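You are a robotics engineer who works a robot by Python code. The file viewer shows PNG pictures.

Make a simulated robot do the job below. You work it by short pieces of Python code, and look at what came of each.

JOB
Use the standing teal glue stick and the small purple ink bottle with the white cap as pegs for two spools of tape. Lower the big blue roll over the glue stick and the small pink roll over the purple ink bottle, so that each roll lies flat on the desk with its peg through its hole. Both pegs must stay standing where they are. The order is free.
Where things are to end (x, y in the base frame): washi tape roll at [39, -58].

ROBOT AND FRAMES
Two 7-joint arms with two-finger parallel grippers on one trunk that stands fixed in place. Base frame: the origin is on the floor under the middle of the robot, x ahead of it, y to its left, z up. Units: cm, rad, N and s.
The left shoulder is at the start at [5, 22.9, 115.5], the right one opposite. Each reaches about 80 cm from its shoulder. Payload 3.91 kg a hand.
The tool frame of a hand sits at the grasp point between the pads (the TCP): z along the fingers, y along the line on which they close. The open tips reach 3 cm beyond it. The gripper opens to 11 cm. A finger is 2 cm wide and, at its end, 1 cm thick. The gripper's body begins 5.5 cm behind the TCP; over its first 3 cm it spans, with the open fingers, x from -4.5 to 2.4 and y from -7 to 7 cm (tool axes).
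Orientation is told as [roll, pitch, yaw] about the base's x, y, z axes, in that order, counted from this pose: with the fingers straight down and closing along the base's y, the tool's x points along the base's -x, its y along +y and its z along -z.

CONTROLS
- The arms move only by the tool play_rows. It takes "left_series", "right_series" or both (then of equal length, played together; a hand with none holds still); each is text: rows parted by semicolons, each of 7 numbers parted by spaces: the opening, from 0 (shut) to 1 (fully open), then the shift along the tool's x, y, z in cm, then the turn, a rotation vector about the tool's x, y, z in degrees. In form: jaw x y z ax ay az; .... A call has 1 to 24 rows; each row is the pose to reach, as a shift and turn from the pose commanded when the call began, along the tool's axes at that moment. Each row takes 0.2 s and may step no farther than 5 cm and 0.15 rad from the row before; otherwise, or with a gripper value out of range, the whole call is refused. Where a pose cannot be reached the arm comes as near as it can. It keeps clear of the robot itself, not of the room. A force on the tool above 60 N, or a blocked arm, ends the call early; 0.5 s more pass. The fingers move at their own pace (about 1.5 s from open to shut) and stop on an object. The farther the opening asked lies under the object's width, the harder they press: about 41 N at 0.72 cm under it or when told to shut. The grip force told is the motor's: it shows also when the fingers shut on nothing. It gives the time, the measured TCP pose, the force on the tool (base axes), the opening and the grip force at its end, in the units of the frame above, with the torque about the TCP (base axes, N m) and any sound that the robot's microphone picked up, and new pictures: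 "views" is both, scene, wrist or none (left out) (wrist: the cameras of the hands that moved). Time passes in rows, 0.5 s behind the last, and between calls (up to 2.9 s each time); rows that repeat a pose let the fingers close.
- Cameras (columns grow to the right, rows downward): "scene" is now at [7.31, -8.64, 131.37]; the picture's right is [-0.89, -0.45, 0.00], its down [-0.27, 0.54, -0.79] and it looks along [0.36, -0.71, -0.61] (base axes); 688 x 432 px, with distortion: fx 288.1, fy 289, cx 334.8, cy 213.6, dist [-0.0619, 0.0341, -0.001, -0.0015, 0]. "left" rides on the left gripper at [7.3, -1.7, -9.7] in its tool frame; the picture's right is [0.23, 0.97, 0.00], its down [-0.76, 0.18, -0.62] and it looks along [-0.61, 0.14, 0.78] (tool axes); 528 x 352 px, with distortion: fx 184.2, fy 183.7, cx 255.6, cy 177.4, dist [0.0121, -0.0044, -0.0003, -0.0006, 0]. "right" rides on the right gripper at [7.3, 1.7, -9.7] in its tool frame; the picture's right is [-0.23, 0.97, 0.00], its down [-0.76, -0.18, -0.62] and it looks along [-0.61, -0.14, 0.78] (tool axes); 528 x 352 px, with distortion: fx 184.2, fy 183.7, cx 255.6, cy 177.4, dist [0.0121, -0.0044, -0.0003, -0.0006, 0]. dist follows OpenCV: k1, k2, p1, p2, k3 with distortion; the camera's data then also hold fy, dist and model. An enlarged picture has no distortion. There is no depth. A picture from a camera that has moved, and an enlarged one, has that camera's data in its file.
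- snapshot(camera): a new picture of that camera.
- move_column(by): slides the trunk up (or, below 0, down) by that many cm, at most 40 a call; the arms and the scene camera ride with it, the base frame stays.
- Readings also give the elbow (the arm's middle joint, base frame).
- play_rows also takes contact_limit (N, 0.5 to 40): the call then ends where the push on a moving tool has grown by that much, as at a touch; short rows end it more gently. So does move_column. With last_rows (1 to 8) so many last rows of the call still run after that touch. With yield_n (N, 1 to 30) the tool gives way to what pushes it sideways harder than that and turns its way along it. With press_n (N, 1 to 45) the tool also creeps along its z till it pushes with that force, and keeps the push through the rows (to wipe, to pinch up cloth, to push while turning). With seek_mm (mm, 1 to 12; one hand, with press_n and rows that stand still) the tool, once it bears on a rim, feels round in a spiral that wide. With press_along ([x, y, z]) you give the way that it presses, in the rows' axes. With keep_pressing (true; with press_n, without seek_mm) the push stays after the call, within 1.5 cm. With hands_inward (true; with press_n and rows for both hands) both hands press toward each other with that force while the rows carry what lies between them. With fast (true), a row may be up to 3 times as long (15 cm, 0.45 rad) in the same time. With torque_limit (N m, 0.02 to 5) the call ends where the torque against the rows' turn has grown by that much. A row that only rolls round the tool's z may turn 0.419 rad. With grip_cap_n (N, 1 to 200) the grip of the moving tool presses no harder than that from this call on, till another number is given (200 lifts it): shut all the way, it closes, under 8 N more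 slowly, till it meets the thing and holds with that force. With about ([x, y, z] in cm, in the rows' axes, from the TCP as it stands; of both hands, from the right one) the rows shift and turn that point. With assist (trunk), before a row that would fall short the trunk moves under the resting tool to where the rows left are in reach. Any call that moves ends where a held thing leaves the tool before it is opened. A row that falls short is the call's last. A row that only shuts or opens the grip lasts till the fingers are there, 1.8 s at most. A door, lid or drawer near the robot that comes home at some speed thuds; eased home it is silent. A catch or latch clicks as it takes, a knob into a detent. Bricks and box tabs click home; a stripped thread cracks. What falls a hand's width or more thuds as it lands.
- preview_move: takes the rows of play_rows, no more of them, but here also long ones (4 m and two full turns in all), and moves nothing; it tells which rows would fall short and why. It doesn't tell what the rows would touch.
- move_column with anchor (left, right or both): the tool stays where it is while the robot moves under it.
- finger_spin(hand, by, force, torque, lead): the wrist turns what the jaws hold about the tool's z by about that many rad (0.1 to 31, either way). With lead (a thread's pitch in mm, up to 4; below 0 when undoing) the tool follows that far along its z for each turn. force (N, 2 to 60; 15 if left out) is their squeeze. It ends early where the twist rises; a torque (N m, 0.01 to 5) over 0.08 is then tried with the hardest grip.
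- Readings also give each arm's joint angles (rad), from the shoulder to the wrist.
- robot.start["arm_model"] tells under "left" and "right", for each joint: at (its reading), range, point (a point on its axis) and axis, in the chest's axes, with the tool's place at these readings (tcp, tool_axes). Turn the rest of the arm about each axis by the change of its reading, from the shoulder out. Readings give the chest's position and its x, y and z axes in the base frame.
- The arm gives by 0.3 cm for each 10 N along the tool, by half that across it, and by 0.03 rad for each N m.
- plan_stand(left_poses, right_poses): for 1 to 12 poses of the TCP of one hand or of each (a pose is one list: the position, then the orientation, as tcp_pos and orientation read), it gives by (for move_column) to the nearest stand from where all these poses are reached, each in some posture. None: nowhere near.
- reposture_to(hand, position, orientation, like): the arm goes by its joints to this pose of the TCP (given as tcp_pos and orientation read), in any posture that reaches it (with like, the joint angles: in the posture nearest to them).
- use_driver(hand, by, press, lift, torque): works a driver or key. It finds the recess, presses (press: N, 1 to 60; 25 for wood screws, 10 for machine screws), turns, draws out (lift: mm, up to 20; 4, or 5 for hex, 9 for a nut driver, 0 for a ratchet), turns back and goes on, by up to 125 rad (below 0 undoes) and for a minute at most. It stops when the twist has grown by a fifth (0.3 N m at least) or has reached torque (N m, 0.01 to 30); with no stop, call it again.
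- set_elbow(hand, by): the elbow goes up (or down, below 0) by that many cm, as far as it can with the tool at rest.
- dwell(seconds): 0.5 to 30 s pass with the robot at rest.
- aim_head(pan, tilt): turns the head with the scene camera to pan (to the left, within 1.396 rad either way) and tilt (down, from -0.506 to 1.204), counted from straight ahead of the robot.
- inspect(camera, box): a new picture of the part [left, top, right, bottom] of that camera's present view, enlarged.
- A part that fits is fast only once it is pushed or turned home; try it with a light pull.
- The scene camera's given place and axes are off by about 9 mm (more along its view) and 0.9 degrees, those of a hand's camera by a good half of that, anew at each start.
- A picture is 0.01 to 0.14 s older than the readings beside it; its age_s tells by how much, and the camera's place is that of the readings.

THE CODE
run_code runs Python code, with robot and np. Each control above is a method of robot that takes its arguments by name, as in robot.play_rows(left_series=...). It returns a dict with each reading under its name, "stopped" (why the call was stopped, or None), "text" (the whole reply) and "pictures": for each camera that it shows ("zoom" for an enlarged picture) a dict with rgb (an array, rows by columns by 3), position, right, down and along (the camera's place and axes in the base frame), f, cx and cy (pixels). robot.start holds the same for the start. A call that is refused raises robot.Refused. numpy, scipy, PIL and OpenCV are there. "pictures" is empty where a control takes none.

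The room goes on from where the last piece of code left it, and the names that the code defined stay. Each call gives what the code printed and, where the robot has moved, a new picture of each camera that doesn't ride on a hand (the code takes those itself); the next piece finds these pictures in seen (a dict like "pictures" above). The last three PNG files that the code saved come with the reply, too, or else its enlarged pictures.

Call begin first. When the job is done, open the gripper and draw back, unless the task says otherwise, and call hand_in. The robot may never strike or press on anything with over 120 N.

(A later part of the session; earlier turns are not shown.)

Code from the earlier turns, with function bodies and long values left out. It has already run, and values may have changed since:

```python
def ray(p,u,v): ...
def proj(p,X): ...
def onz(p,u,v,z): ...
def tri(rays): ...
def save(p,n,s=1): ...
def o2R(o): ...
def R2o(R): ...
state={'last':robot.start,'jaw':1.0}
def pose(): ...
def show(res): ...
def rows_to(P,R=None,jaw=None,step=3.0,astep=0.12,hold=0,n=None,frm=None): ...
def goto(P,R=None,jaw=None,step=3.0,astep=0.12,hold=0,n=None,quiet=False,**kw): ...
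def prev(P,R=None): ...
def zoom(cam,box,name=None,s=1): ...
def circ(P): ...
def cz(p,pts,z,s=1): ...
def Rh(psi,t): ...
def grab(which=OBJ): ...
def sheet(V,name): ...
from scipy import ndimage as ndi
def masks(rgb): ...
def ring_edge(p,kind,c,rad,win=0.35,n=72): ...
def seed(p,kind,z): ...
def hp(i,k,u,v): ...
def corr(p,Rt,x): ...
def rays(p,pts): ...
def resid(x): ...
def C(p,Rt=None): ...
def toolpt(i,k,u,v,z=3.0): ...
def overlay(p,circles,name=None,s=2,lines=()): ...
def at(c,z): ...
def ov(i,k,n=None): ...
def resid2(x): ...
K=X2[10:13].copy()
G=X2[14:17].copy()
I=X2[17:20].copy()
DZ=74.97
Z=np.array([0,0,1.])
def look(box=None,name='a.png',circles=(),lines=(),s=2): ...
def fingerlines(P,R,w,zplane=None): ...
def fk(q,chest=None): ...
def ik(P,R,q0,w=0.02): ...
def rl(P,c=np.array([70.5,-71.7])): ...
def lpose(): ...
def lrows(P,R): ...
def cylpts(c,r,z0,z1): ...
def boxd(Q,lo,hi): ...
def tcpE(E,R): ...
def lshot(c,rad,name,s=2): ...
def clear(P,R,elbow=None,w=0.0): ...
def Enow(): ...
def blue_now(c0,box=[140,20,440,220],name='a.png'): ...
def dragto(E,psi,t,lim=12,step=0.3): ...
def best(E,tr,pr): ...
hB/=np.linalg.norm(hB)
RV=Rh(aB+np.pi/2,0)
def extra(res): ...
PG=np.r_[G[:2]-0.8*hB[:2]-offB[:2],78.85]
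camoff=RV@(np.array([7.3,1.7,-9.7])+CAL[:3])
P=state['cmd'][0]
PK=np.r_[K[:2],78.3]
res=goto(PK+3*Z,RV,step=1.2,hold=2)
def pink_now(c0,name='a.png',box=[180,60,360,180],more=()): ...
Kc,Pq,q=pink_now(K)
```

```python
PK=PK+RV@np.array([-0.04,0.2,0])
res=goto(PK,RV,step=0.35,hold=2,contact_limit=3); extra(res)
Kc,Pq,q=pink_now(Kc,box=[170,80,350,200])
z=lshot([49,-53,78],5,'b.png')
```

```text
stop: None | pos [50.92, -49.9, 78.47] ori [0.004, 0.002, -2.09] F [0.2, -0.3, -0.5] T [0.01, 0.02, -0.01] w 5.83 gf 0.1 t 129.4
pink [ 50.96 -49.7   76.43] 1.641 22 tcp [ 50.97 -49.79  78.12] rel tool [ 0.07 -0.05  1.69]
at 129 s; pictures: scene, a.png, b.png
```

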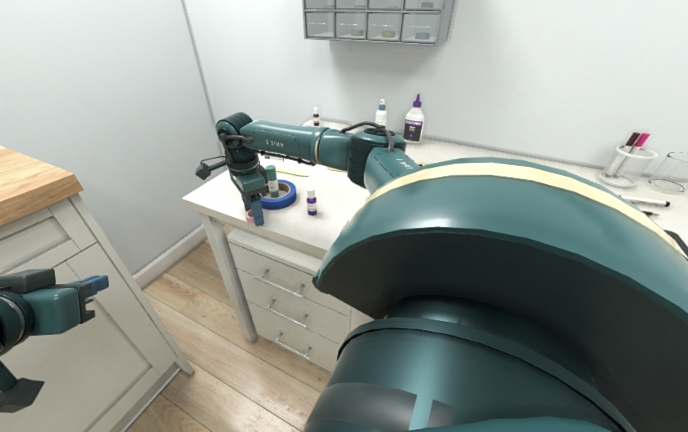

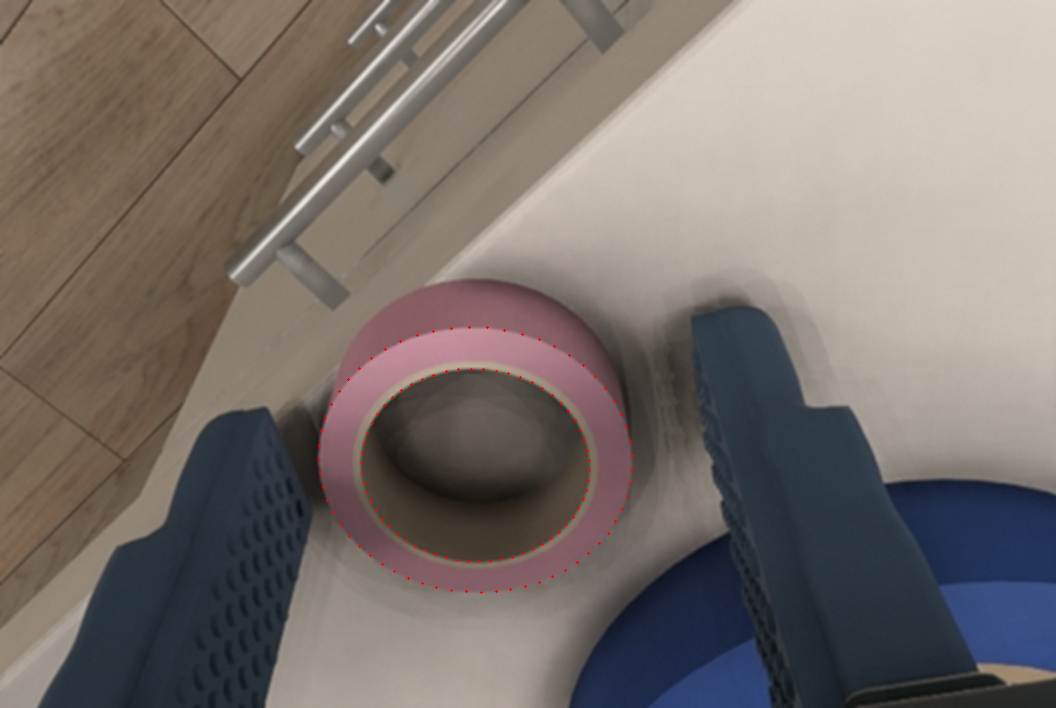

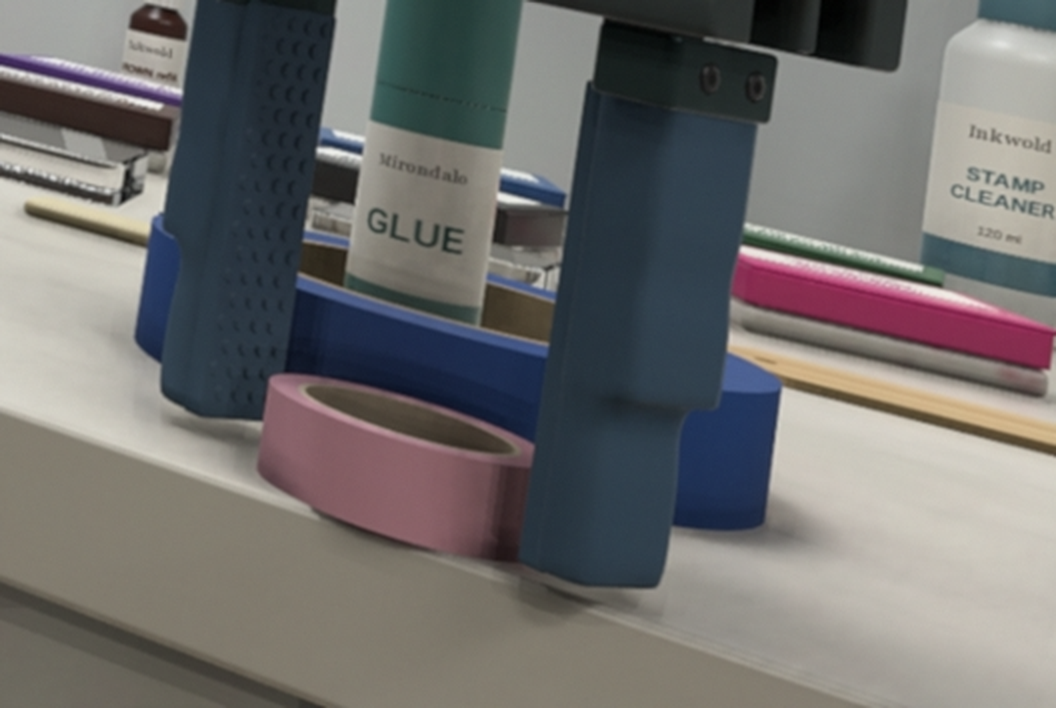

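```python
res=goto(PK,RV,jaw=0.0,hold=7,grip_cap_n=30); extra(res)
def pink_rel(name='a.png',box=[170,80,350,200],zrel=1.85,more=()):
    q=C(zoom('right',box)); Pq=q['position']-camoff
    c=Pq+RV@np.array([0,0,zrel])
    r_,g_,b_=masks(q['rgb']); ch=(r_-g_)+(b_-g_)
    for it in range(3):
        pts=[]
        for a in np.linspace(0,2*np.pi,72,endpoint=False):
            rr=np.linspace(1.655-.3,1.655+.3,61); uv=proj(q,np.c_[c[0]+rr*np.cos(a),c[1]+rr*np.sin(a),np.full(61,c[2])])
            v=ndi.map_coordinates(ch,[uv[:,1],uv[:,0]],order=1); d=np.gradient(ndi.gaussian_filter1d(v,1.5)); i=int(np.argmax(d))
            if 6<i<54 and v[min(60,i+10)]>25 and v[min(60,i+10)]-v[max(0,i-10)]>20: pts.append(uv[i])
        cc=cz(q,pts,c[2]); c[:2]=cc[0]
        c[2]=q['position'][2]-(q['position'][2]-c[2])*1.655/cc[1]; cc=cz(q,pts,c[2]); c[:2]=cc[0]
    rel=RV.T@(c-Pq); print('pink rel',rel,len(pts),round(cc[2],3))
    overlay(q,[(c,2.1),(c,1.53)]+list(more),name); return rel,Pq,q
rel0,Pq,q=pink_rel()
for d in ([0,0,1.0],[-2,-1.0,1.0]):
    res=goto(PK+np.array(d),RV,step=0.4,hold=1); extra(res)
    if res['stopped']: break
rel1,Pq,q=pink_rel()
z=lshot([47,-53,79],5,'b.png')
```

```text
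stop: None | pos [50.92, -49.9, 78.45] ori [0.004, 0.002, -2.09] F [-0.3, -0.7, -0.8] T [-0.03, -0.02, 0.02] w 4.06 gf 25.3 t 132.0
pink rel [0.04 0.11 1.74] 72 0.005
stop: None | pos [50.97, -49.87, 79.34] ori [0.004, 0.002, -2.09] F [0.4, 0.4, 0.1] T [0.01, 0.01, -0.01] w 4.06 gf 24.9 t 132.9
stop: None | pos [48.79, -51.01, 79.1] ori [0.004, 0.002, -2.09] F [0.0, 0.6, 0.2] T [0.0, 0.03, 0.01] w 4.06 gf 24.8 t 134.6
pink rel [0.04 0.12 1.74] 68 0.003
at 135 s; pictures: scene, a.png, b.png
```

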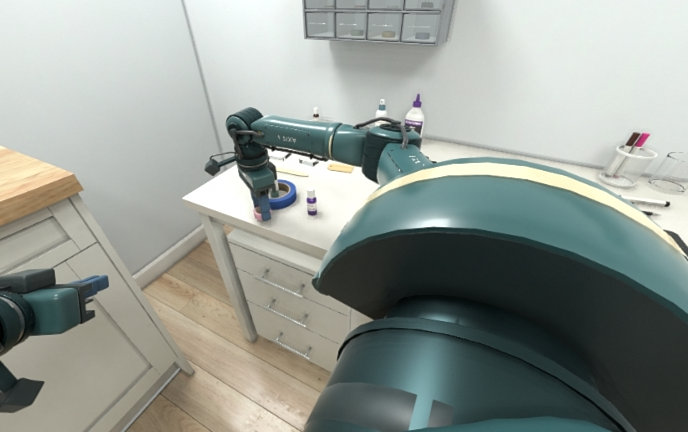

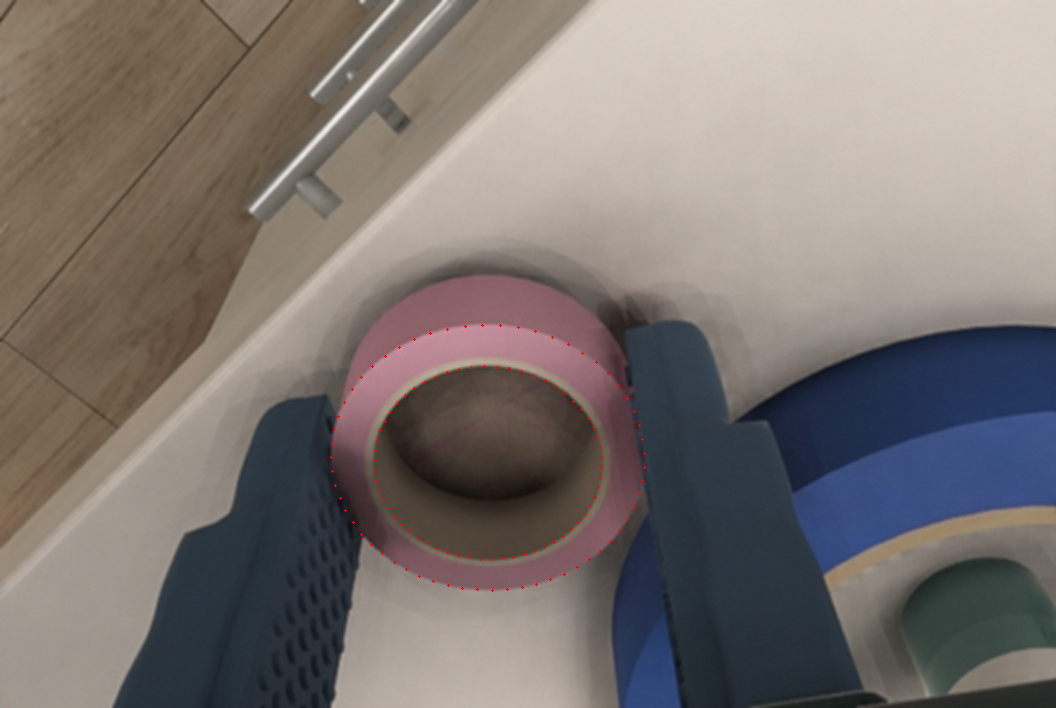

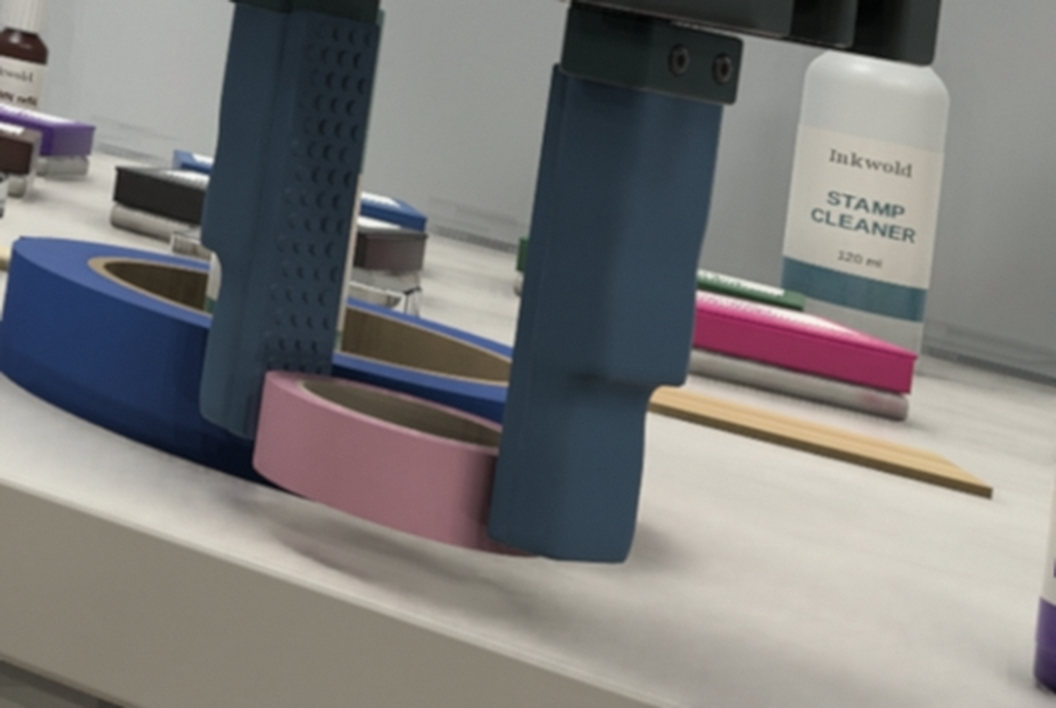

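```python
offK=RV@rel1
PI=np.r_[I[:2]-offK[:2],78.3]; print(PI)
res=goto([45,-51.8,82],RV,step=0.6); extra(res)
assert not res['stopped']
res=goto([44,-53,86.6],RV,step=0.6); extra(res)
assert not res['stopped']
prev(PI+8.3*Z,RV)
res=goto(PI+8.3*Z,RV,step=0.5,hold=2); extra(res); print(res['right_joint angles'],res['right_elbow'],res['chest position'])
rel,Pq,q=pink_rel(more=[(I,0.88,(255,255,0)),(at(I,DZ),1.2,(0,255,255))]); print(Pq)
z=lshot([39,-58,82],5,'b.png')
prev(PI,RV)
```

```text
[ 38.91 -57.86  78.3 ]
stop: None | pos [44.89, -51.87, 82.0] ori [0.004, 0.002, -2.09] F [0.2, 0.6, -0.1] T [0.01, 0.02, 0.0] w 4.06 gf 24.9 t 136.8
stop: None | pos [44.0, -52.93, 86.56] ori [0.004, 0.002, -2.09] F [0.2, -0.8, -0.8] T [0.03, -0.01, -0.02] w 4.06 gf 25.1 t 138.9
every row is in reach
stop: None | pos [38.77, -57.97, 86.5] ori [0.004, 0.002, -2.09] F [0.1, -0.2, 0.2] T [0.0, 0.01, 0.01] w 4.06 gf 25.0 t 142.4
[1.131, 1.499, -1.037, 1.436, -1.614, 1.655, -1.126] [9.0, -53.87, 103.02] [0.03, -0.03, 103.72]
pink rel [0.05 0.15 1.75] 72 0.002
[ 38.75 -57.8   86.47]
every row is in reach
at 142 s; pictures: scene, a.png, b.png
```

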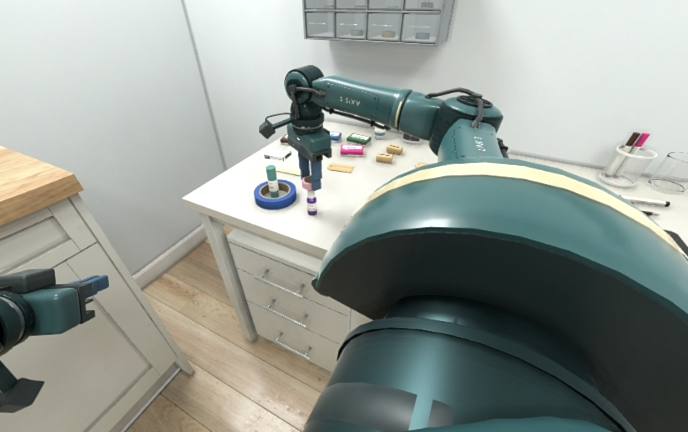

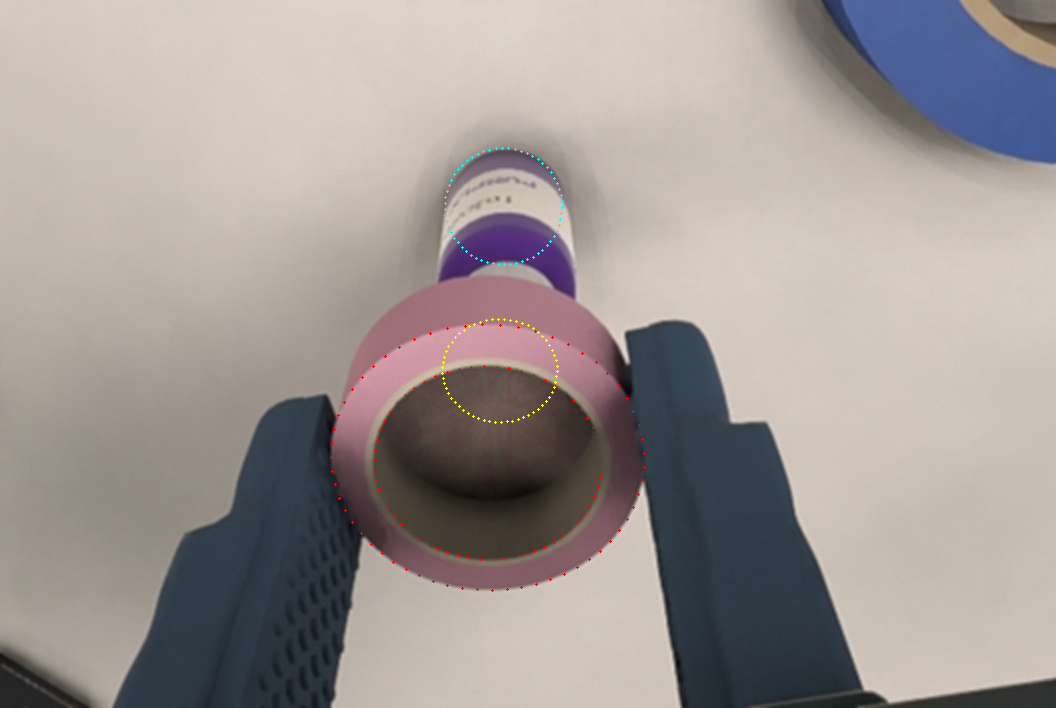

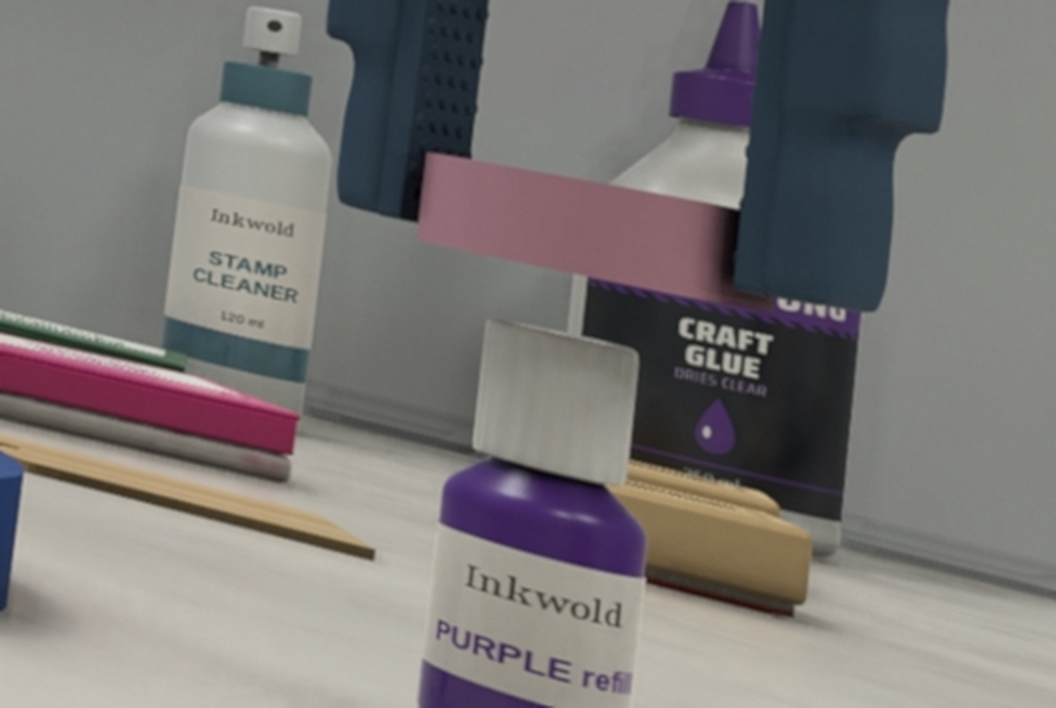

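```python
PI=PI+np.array([0.26,-0.08,0])
res=goto(PI+8.3*Z,RV,step=0.15,hold=1); extra(res)
res=goto(PI+7.75*Z,RV,step=0.15,hold=2,contact_limit=2); extra(res)
rel,Pq,q=pink_rel(); c=Pq+RV@rel
overlay(q,[(c,2.1),(c,1.53),(at(c,DZ+0.05),1.2,(0,255,255)),(at(c,DZ+4.2),1.2,(255,255,0))],'a.png'); print(Pq,c)
z=lshot([39,-58,81],5,'b.png')
S=zoom('scene',[265,160,360,220],'c.png',1.4)
```

```text
stop: None | pos [39.06, -58.02, 86.52] ori [0.004, 0.002, -2.09] F [-0.8, -0.3, 1.1] T [0.01, -0.01, 0.0] w 4.06 gf 25.0 t 143.1
stop: None | pos [39.08, -57.96, 85.86] ori [0.004, 0.002, -2.09] F [0.7, 0.3, -0.5] T [0.02, -0.02, 0.01] w 4.06 gf 24.5 t 144.5
pink rel [0.04 0.13 1.73] 70 0.004
[ 39.07 -57.8   85.88] [ 39.2  -57.83  84.15]
at 145 s; pictures: scene, a.png, b.png, c.png
```

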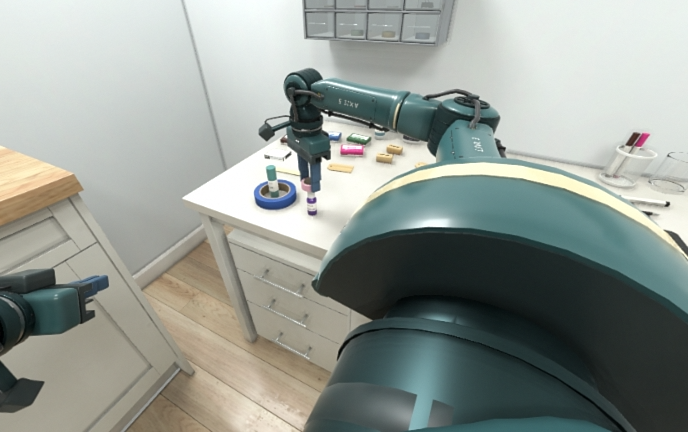

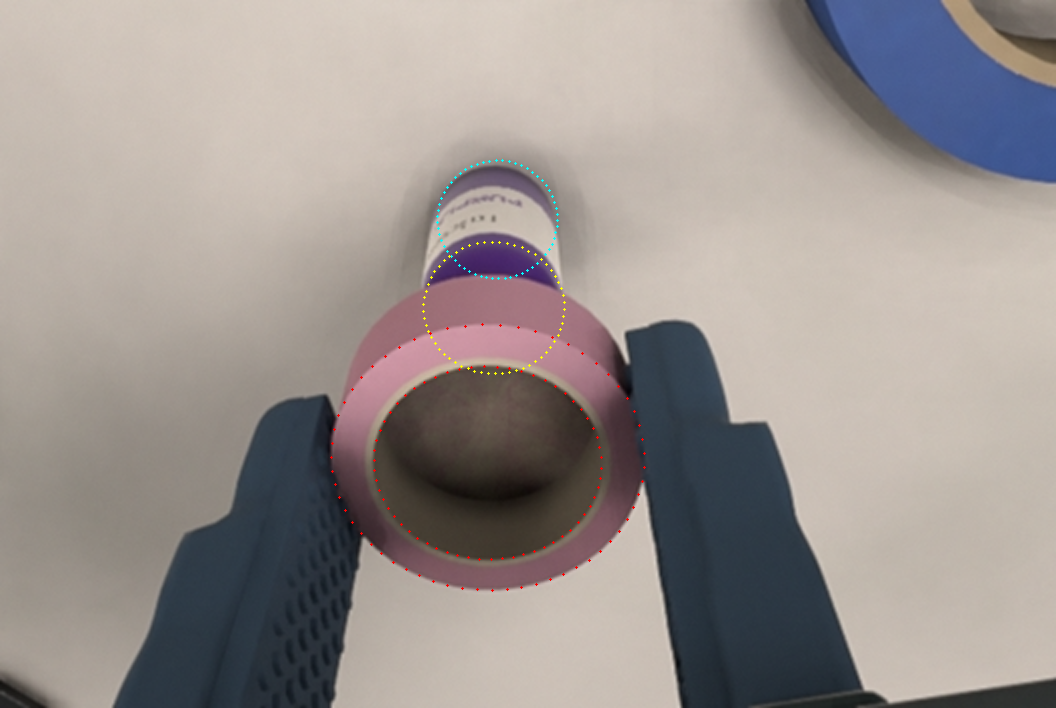

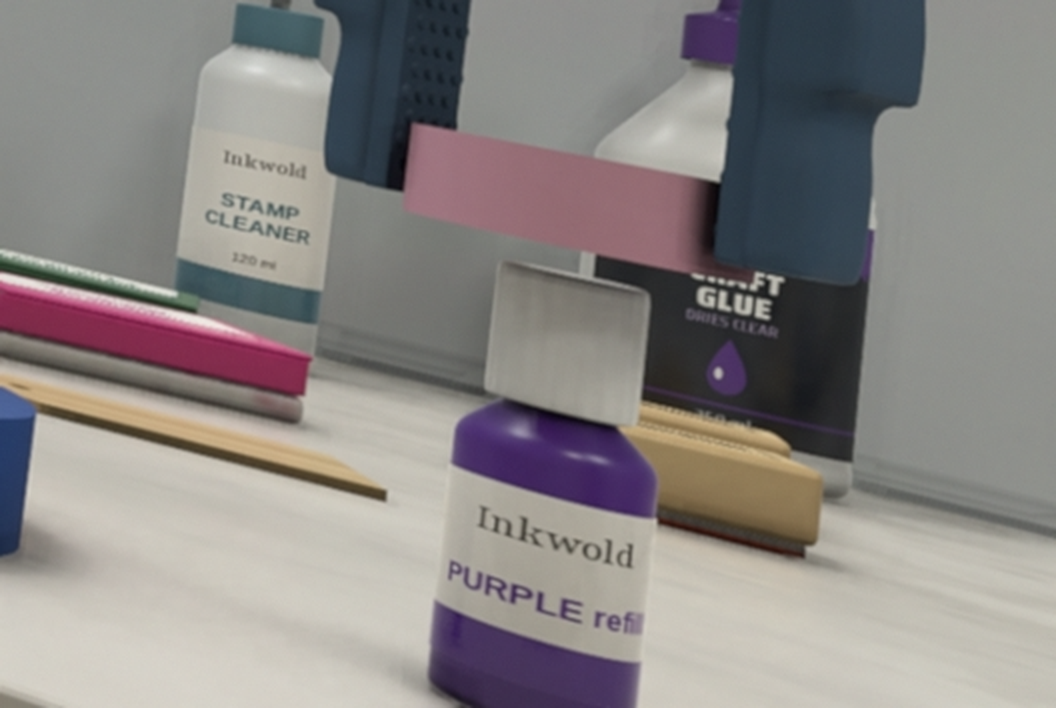

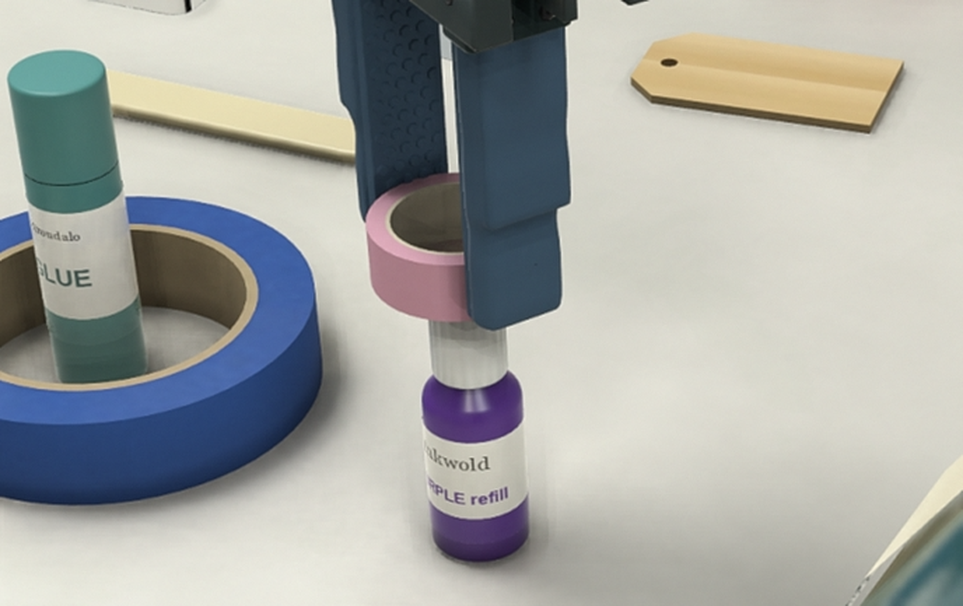

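```python
PI=PI+RV@np.array([-0.05,-0.03,0])
res=goto(PI+5.85*Z,RV,step=0.15,hold=2,contact_limit=2); extra(res)
rel,Pq,q=pink_rel(box=[190,110,325,200]); c=Pq+RV@rel
overlay(q,[(c,1.53),(c,0.9,(255,255,0))],'a.png'); print(Pq,c)
z=lshot([39,-58,80.5],5,'b.png')
```

```text
stop: None | pos [38.93, -57.94, 84.01] ori [0.004, 0.002, -2.09] F [0.1, 0.2, 0.0] T [-0.03, 0.0, 0.02] w 4.06 gf 24.9 t 147.7
pink rel [0.03 0.14 1.74] 72 0.003
[ 39.15 -57.92  83.96] [ 39.29 -57.96  82.22]
at 148 s; pictures: scene, a.png, b.png
```

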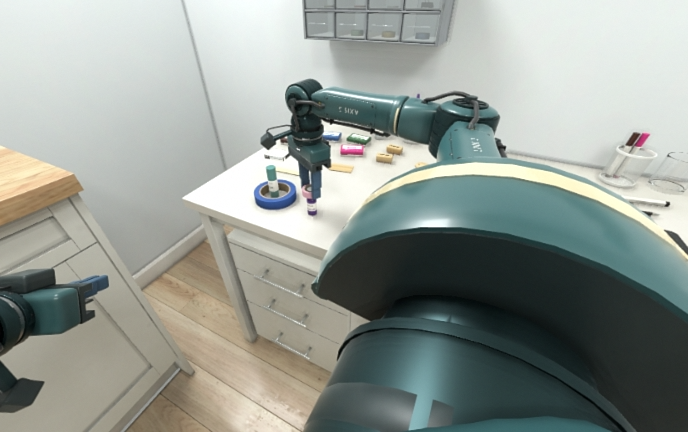

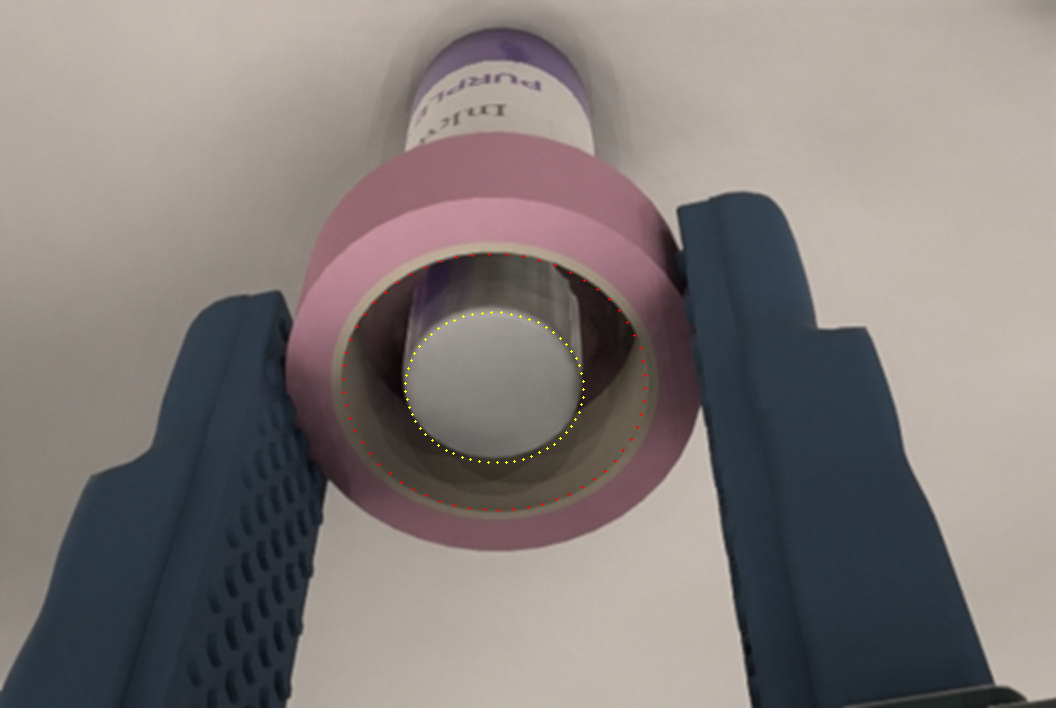

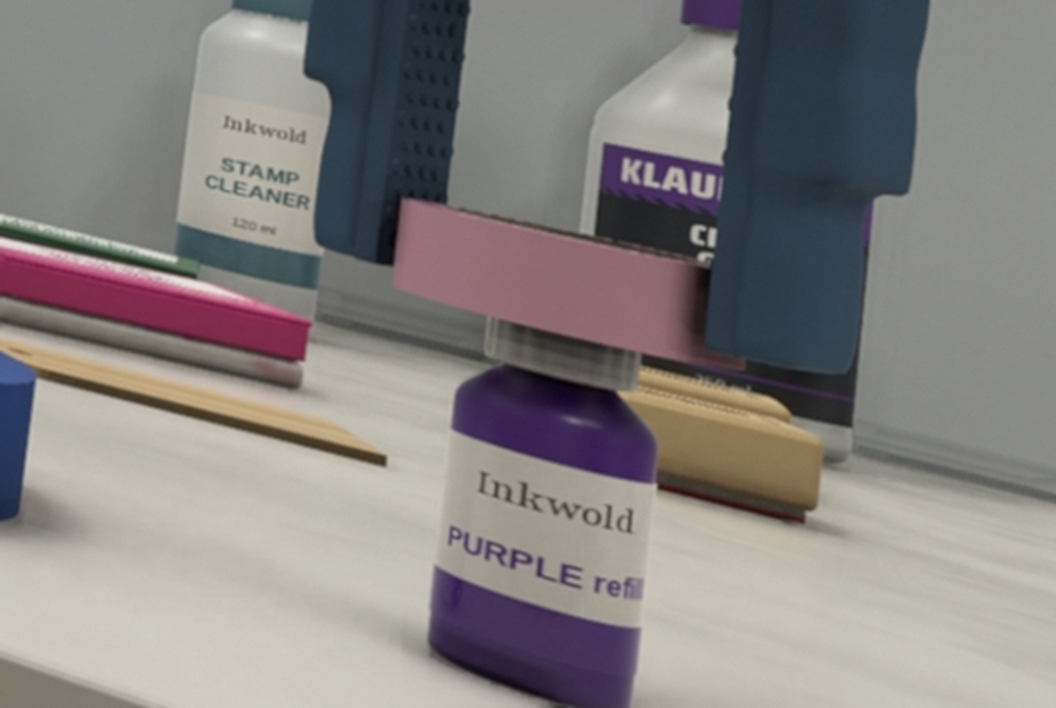

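```python
res=goto(PI+3.0*Z,RV,step=0.15,hold=2,contact_limit=2); extra(res); print(res['right_joint angles'],res['right_elbow'])
rel,Pq,q=pink_rel(box=[190,115,340,215]); c=Pq+RV@rel
overlay(q,[(c,1.53),(c,1.2,(255,255,0)),(at(c,82.1),0.9,(0,255,255))],'a.png'); print(Pq,c)
z=lshot([39,-58,79.5],5,'b.png')
```

```text
stop: None | pos [39.06, -57.83, 81.14] ori [0.004, 0.002, -2.09] F [0.9, 0.2, -0.2] T [0.0, 0.03, 0.01] w 4.06 gf 25.0 t 152.1
[1.031, 1.485, -1.093, 1.417, -1.606, 1.499, -1.131] [9.25, -53.34, 102.12]
pink rel [0.08 0.14 1.59] 47 0.038
[ 39.1  -57.85  81.1 ] [ 39.26 -57.85  79.51]
at 152 s; pictures: scene, a.png, b.png
```

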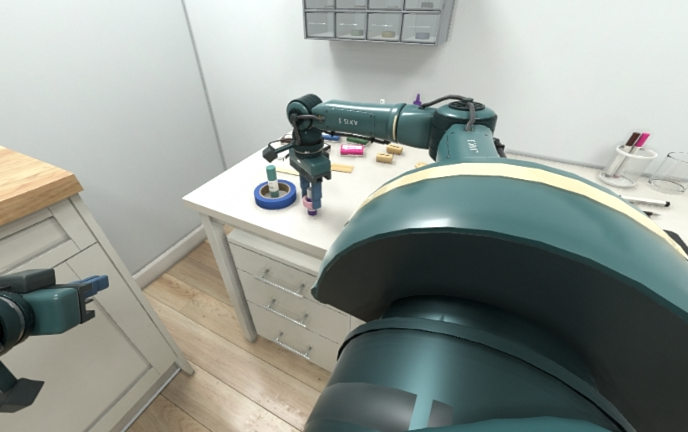

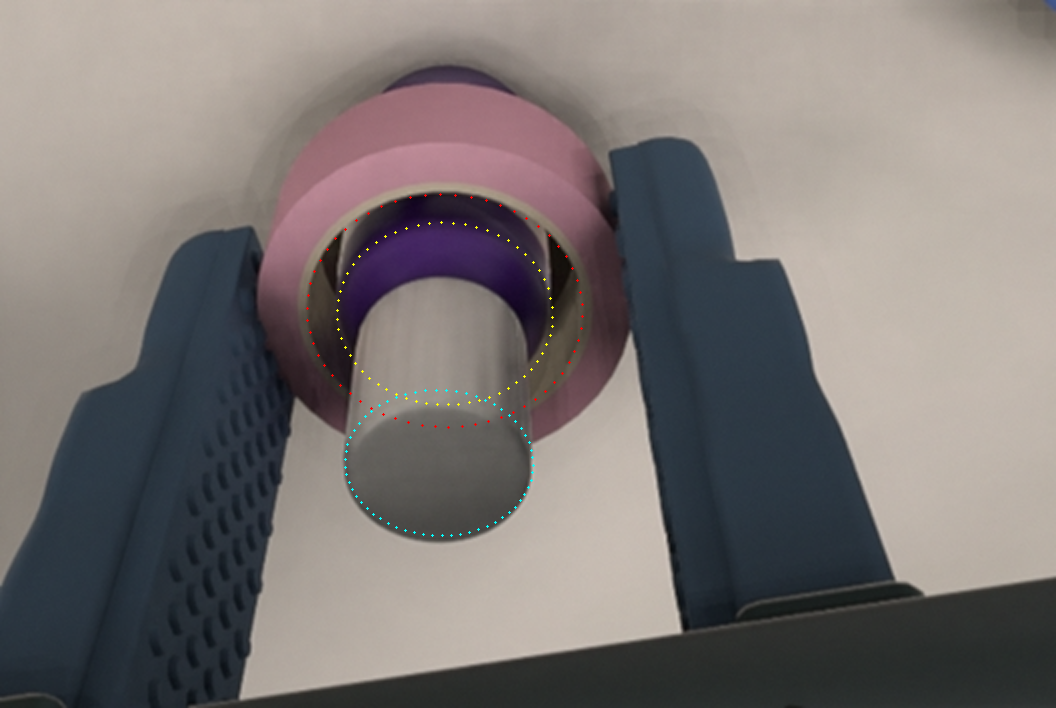

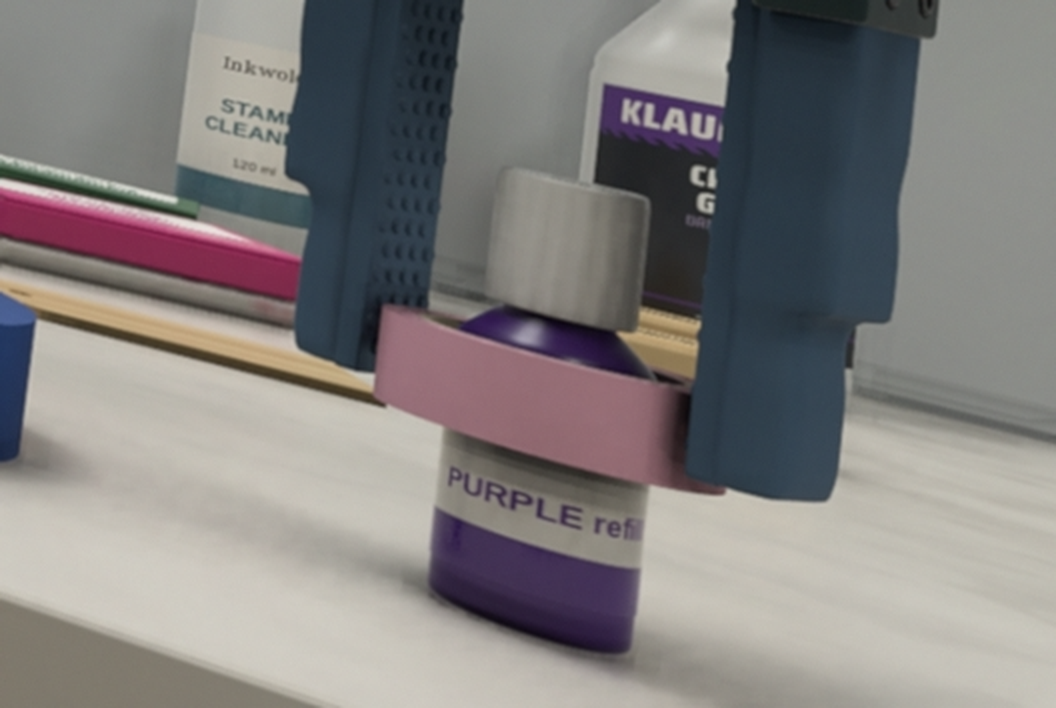

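```python
res=goto(PI+0.6*Z,RV,step=0.15,hold=1,contact_limit=2); extra(res)
if not res['stopped']:
    res=goto(PI-0.05*Z,RV,step=0.05,hold=3,contact_limit=2); extra(res)
res=robot.dwell(seconds=1); state['last']=res; show(res)
q=C(zoom('right',[190,115,340,215])); overlay(q,[],'a.png'); print(q['position']-camoff)
z=lshot([39,-58,79],5.5,'b.png')
```

```text
stop: None | pos [38.92, -57.83, 78.88] ori [0.004, 0.002, -2.09] F [0.8, -0.2, 0.4] T [0.01, 0.01, 0.0] w 4.06 gf 24.3 t 155.9
stop: stopped in row 14 (right hand): the force on the tool changed by as much as was asked; the commanded pose now lies on the row's line, as far along as the tool got | pos [38.96, -57.96, 78.23] ori [0.004, 0.002, -2.09] F [0.3, 0.3, 0.3] T [0.02, 0.02, 0.01] w 4.06 gf 25.1 t 159.2
["stopped in row 14 (right hand): the force on the tool changed by as much as was asked; the commanded pose now lies on the row's line, as far along as the tool got"]
stop: None | pos [38.96, -57.98, 78.23] ori [0.004, 0.002, -2.09] F [-0.7, -0.4, -0.4] T [-0.01, -0.01, 0.02] w 4.06 gf 24.5 t 160.2
[ 39.06 -57.79  78.24]
at 160 s; pictures: scene, a.png, b.png
```

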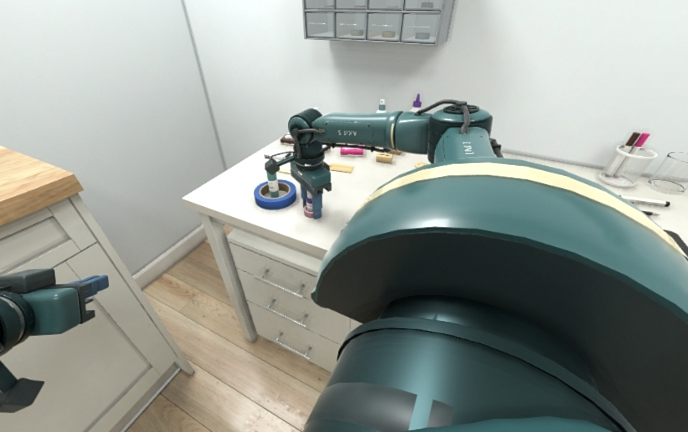

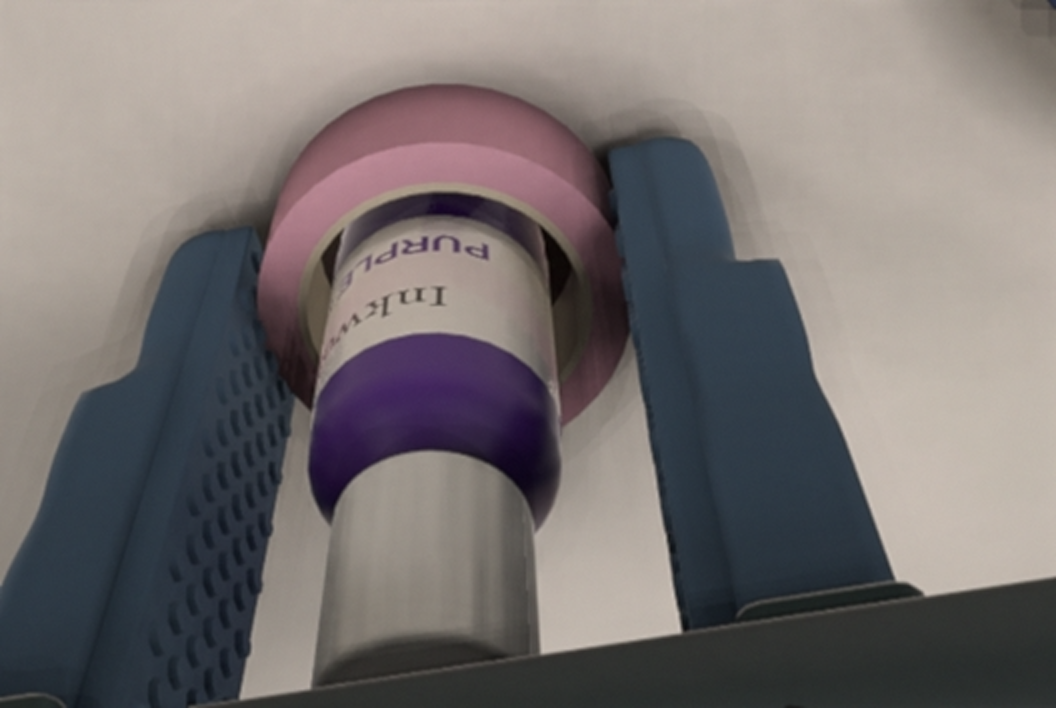

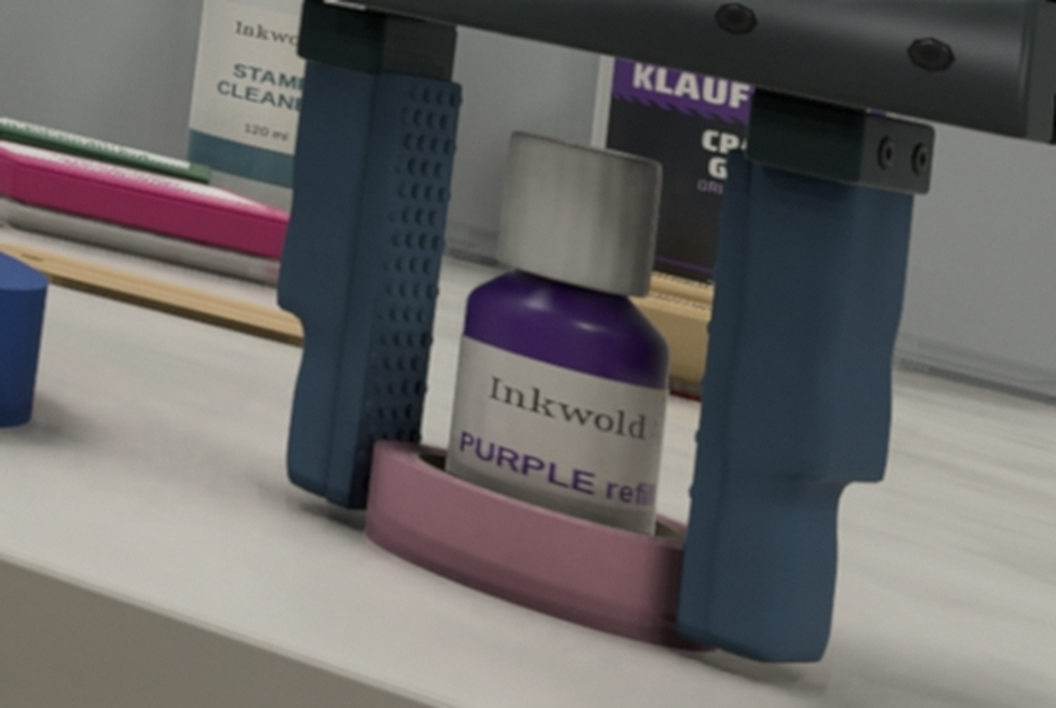

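```python
P=state['cmd'][0]
res=goto(P,RV,jaw=0.56,hold=4); extra(res)
res=goto(P+3*Z,RV,step=0.5,contact_limit=3); extra(res)
assert not res['stopped']
res=goto(P+15*Z,RV,step=1.2,hold=1); extra(res)
res=goto([45,-56,97],RV,jaw=1.0,step=1.5,hold=4,grip_cap_n=200); extra(res); print(res['right_joint angles'],res['right_elbow'])
q=C(zoom('right',[120,30,400,217]))
Bf=np.array([51.4,-59.6,77.4]); pts=ring_edge(q,'blue',Bf,4.14,0.6); print('blue',cz(q,pts,77.4),len(pts))
Kf=np.array([39.2,-57.9,76.43]); pts=ring_edge(q,'pink',Kf,1.655,0.35); print('pink',cz(q,pts,76.43) if len(pts)>5 else None,len(pts))
overlay(q,[(G,1.18,(255,255,0)),(at(G,DZ),1.18,(255,255,0)),(I,0.9,(255,255,0)),(Kf,2.1),(Bf,5.62)],'a.png')
z=lshot([47,-58,79],9,'b.png')
S=zoom('scene',[235,150,345,219],'c.png',1.5)
```

```text
stop: None | pos [38.96, -57.98, 78.23] ori [0.004, 0.002, -2.09] F [-0.3, -0.3, -0.3] T [0.01, 0.01, 0.01] w 6.15 gf 0.1 t 161.3
stop: None | pos [39.04, -57.89, 81.27] ori [0.004, 0.002, -2.09] F [-0.1, -0.2, 0.1] T [-0.02, 0.01, -0.01] w 6.15 gf 0.1 t 162.9
stop: None | pos [38.95, -58.04, 93.27] ori [0.004, 0.004, -2.09] F [0.0, -0.3, -0.7] T [-0.01, 0.02, -0.02] w 6.15 gf 0.0 t 165.3
stop: None | pos [45.08, -56.11, 97.09] ori [0.0, -0.003, -2.088] F [-0.5, 0.1, 0.2] T [0.03, -0.02, 0.04] w 11.02 gf 0.0 t 167.1
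[1.389, 1.182, -0.871, 1.159, -1.873, 2.023, -1.169] [18.15, -51.22, 103.6]
blue (array([ 51.48, -59.51]), np.float64(4.117660730704846), np.float64(0.0072389764066262356)) 63
pink (array([ 39.19, -57.84]), np.float64(1.6477660447963187), np.float64(0.01345742013685886)) 32
at 167 s; pictures: scene, a.png, b.png, c.png
```

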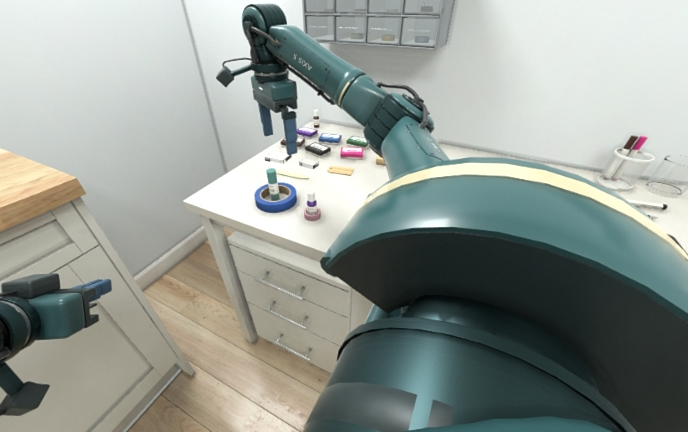

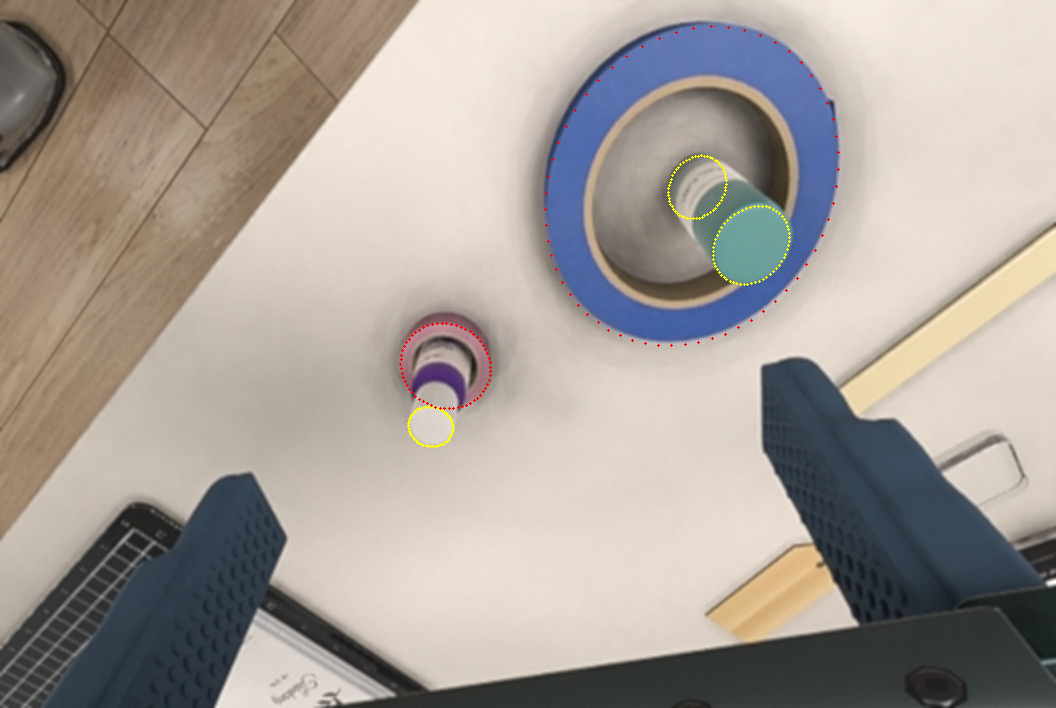

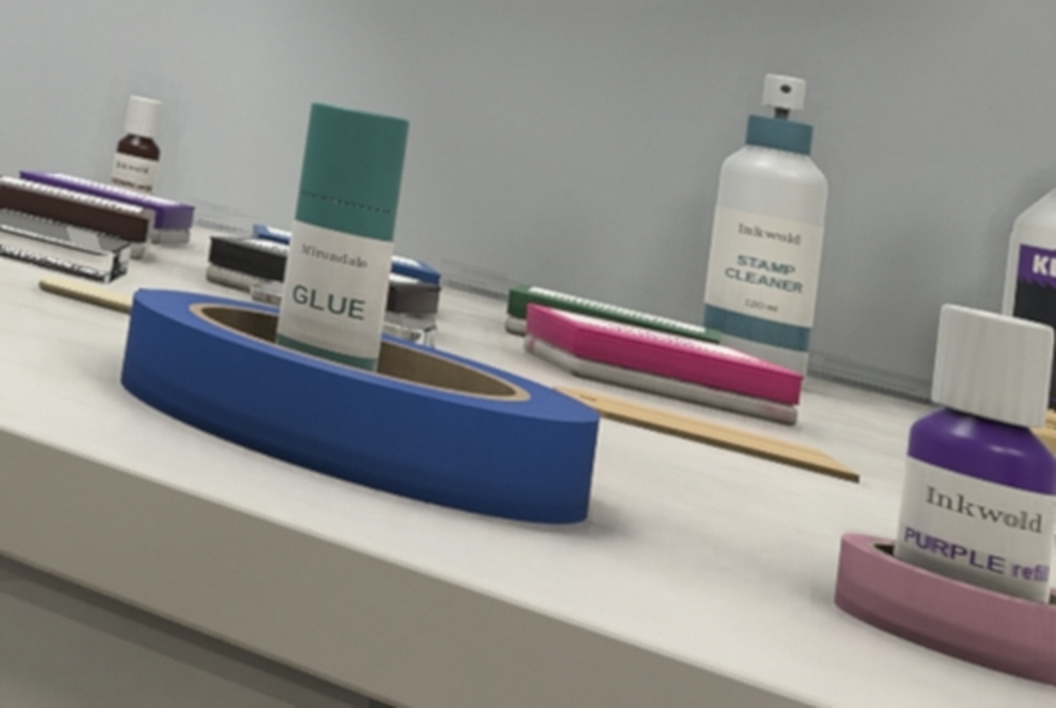

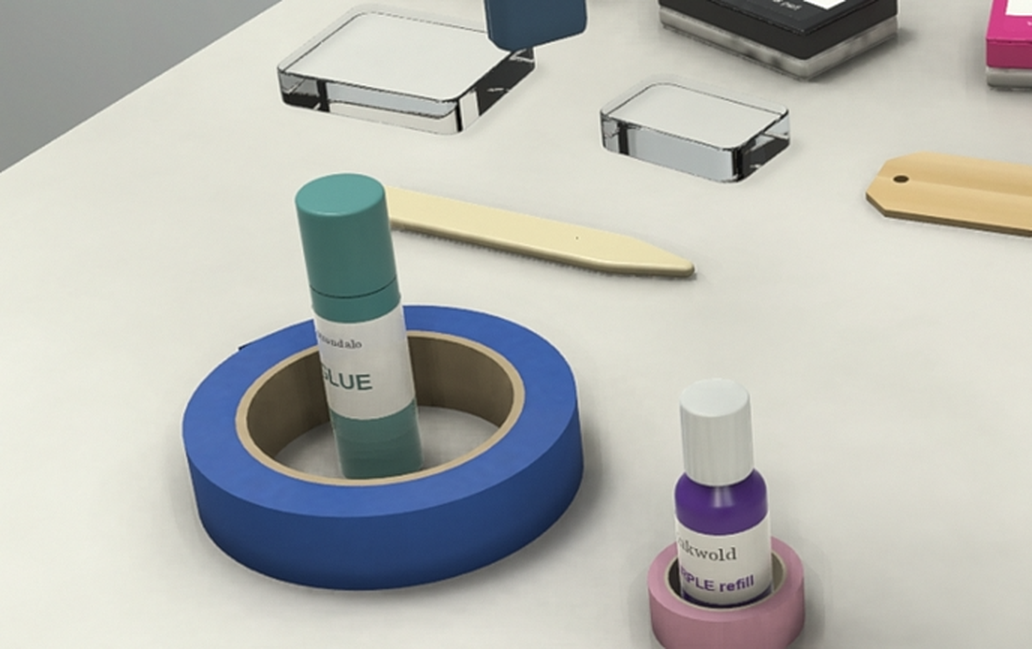

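```python
res=robot.play_rows(left_series='1 0 0 0 0 0 0; 1 0 0 0 0 0 0'); state['last']=res
res=goto([45,-46,100],RV,step=1.5,hold=1); extra(res)
res=robot.dwell(seconds=3); state['last']=res; show(res); extra(res); print(res['left_grip_width'])
S=zoom('scene',[215,90,425,230],'a.png',1.5)
```

```text
stop: None | pos [45.03, -46.11, 100.12] ori [0.002, -0.003, -2.088] F [-0.1, 0.0, 0.0] T [-0.01, 0.0, 0.01] w 11.02 gf 0.1 t 171.3
stop: None | pos [45.07, -46.13, 100.07] ori [0.002, -0.003, -2.088] F [0.2, -0.5, 0.3] T [0.01, 0.03, 0.01] w 11.02 gf 0.0 t 174.3
10.99
at 174 s; pictures: scene, a.png
```

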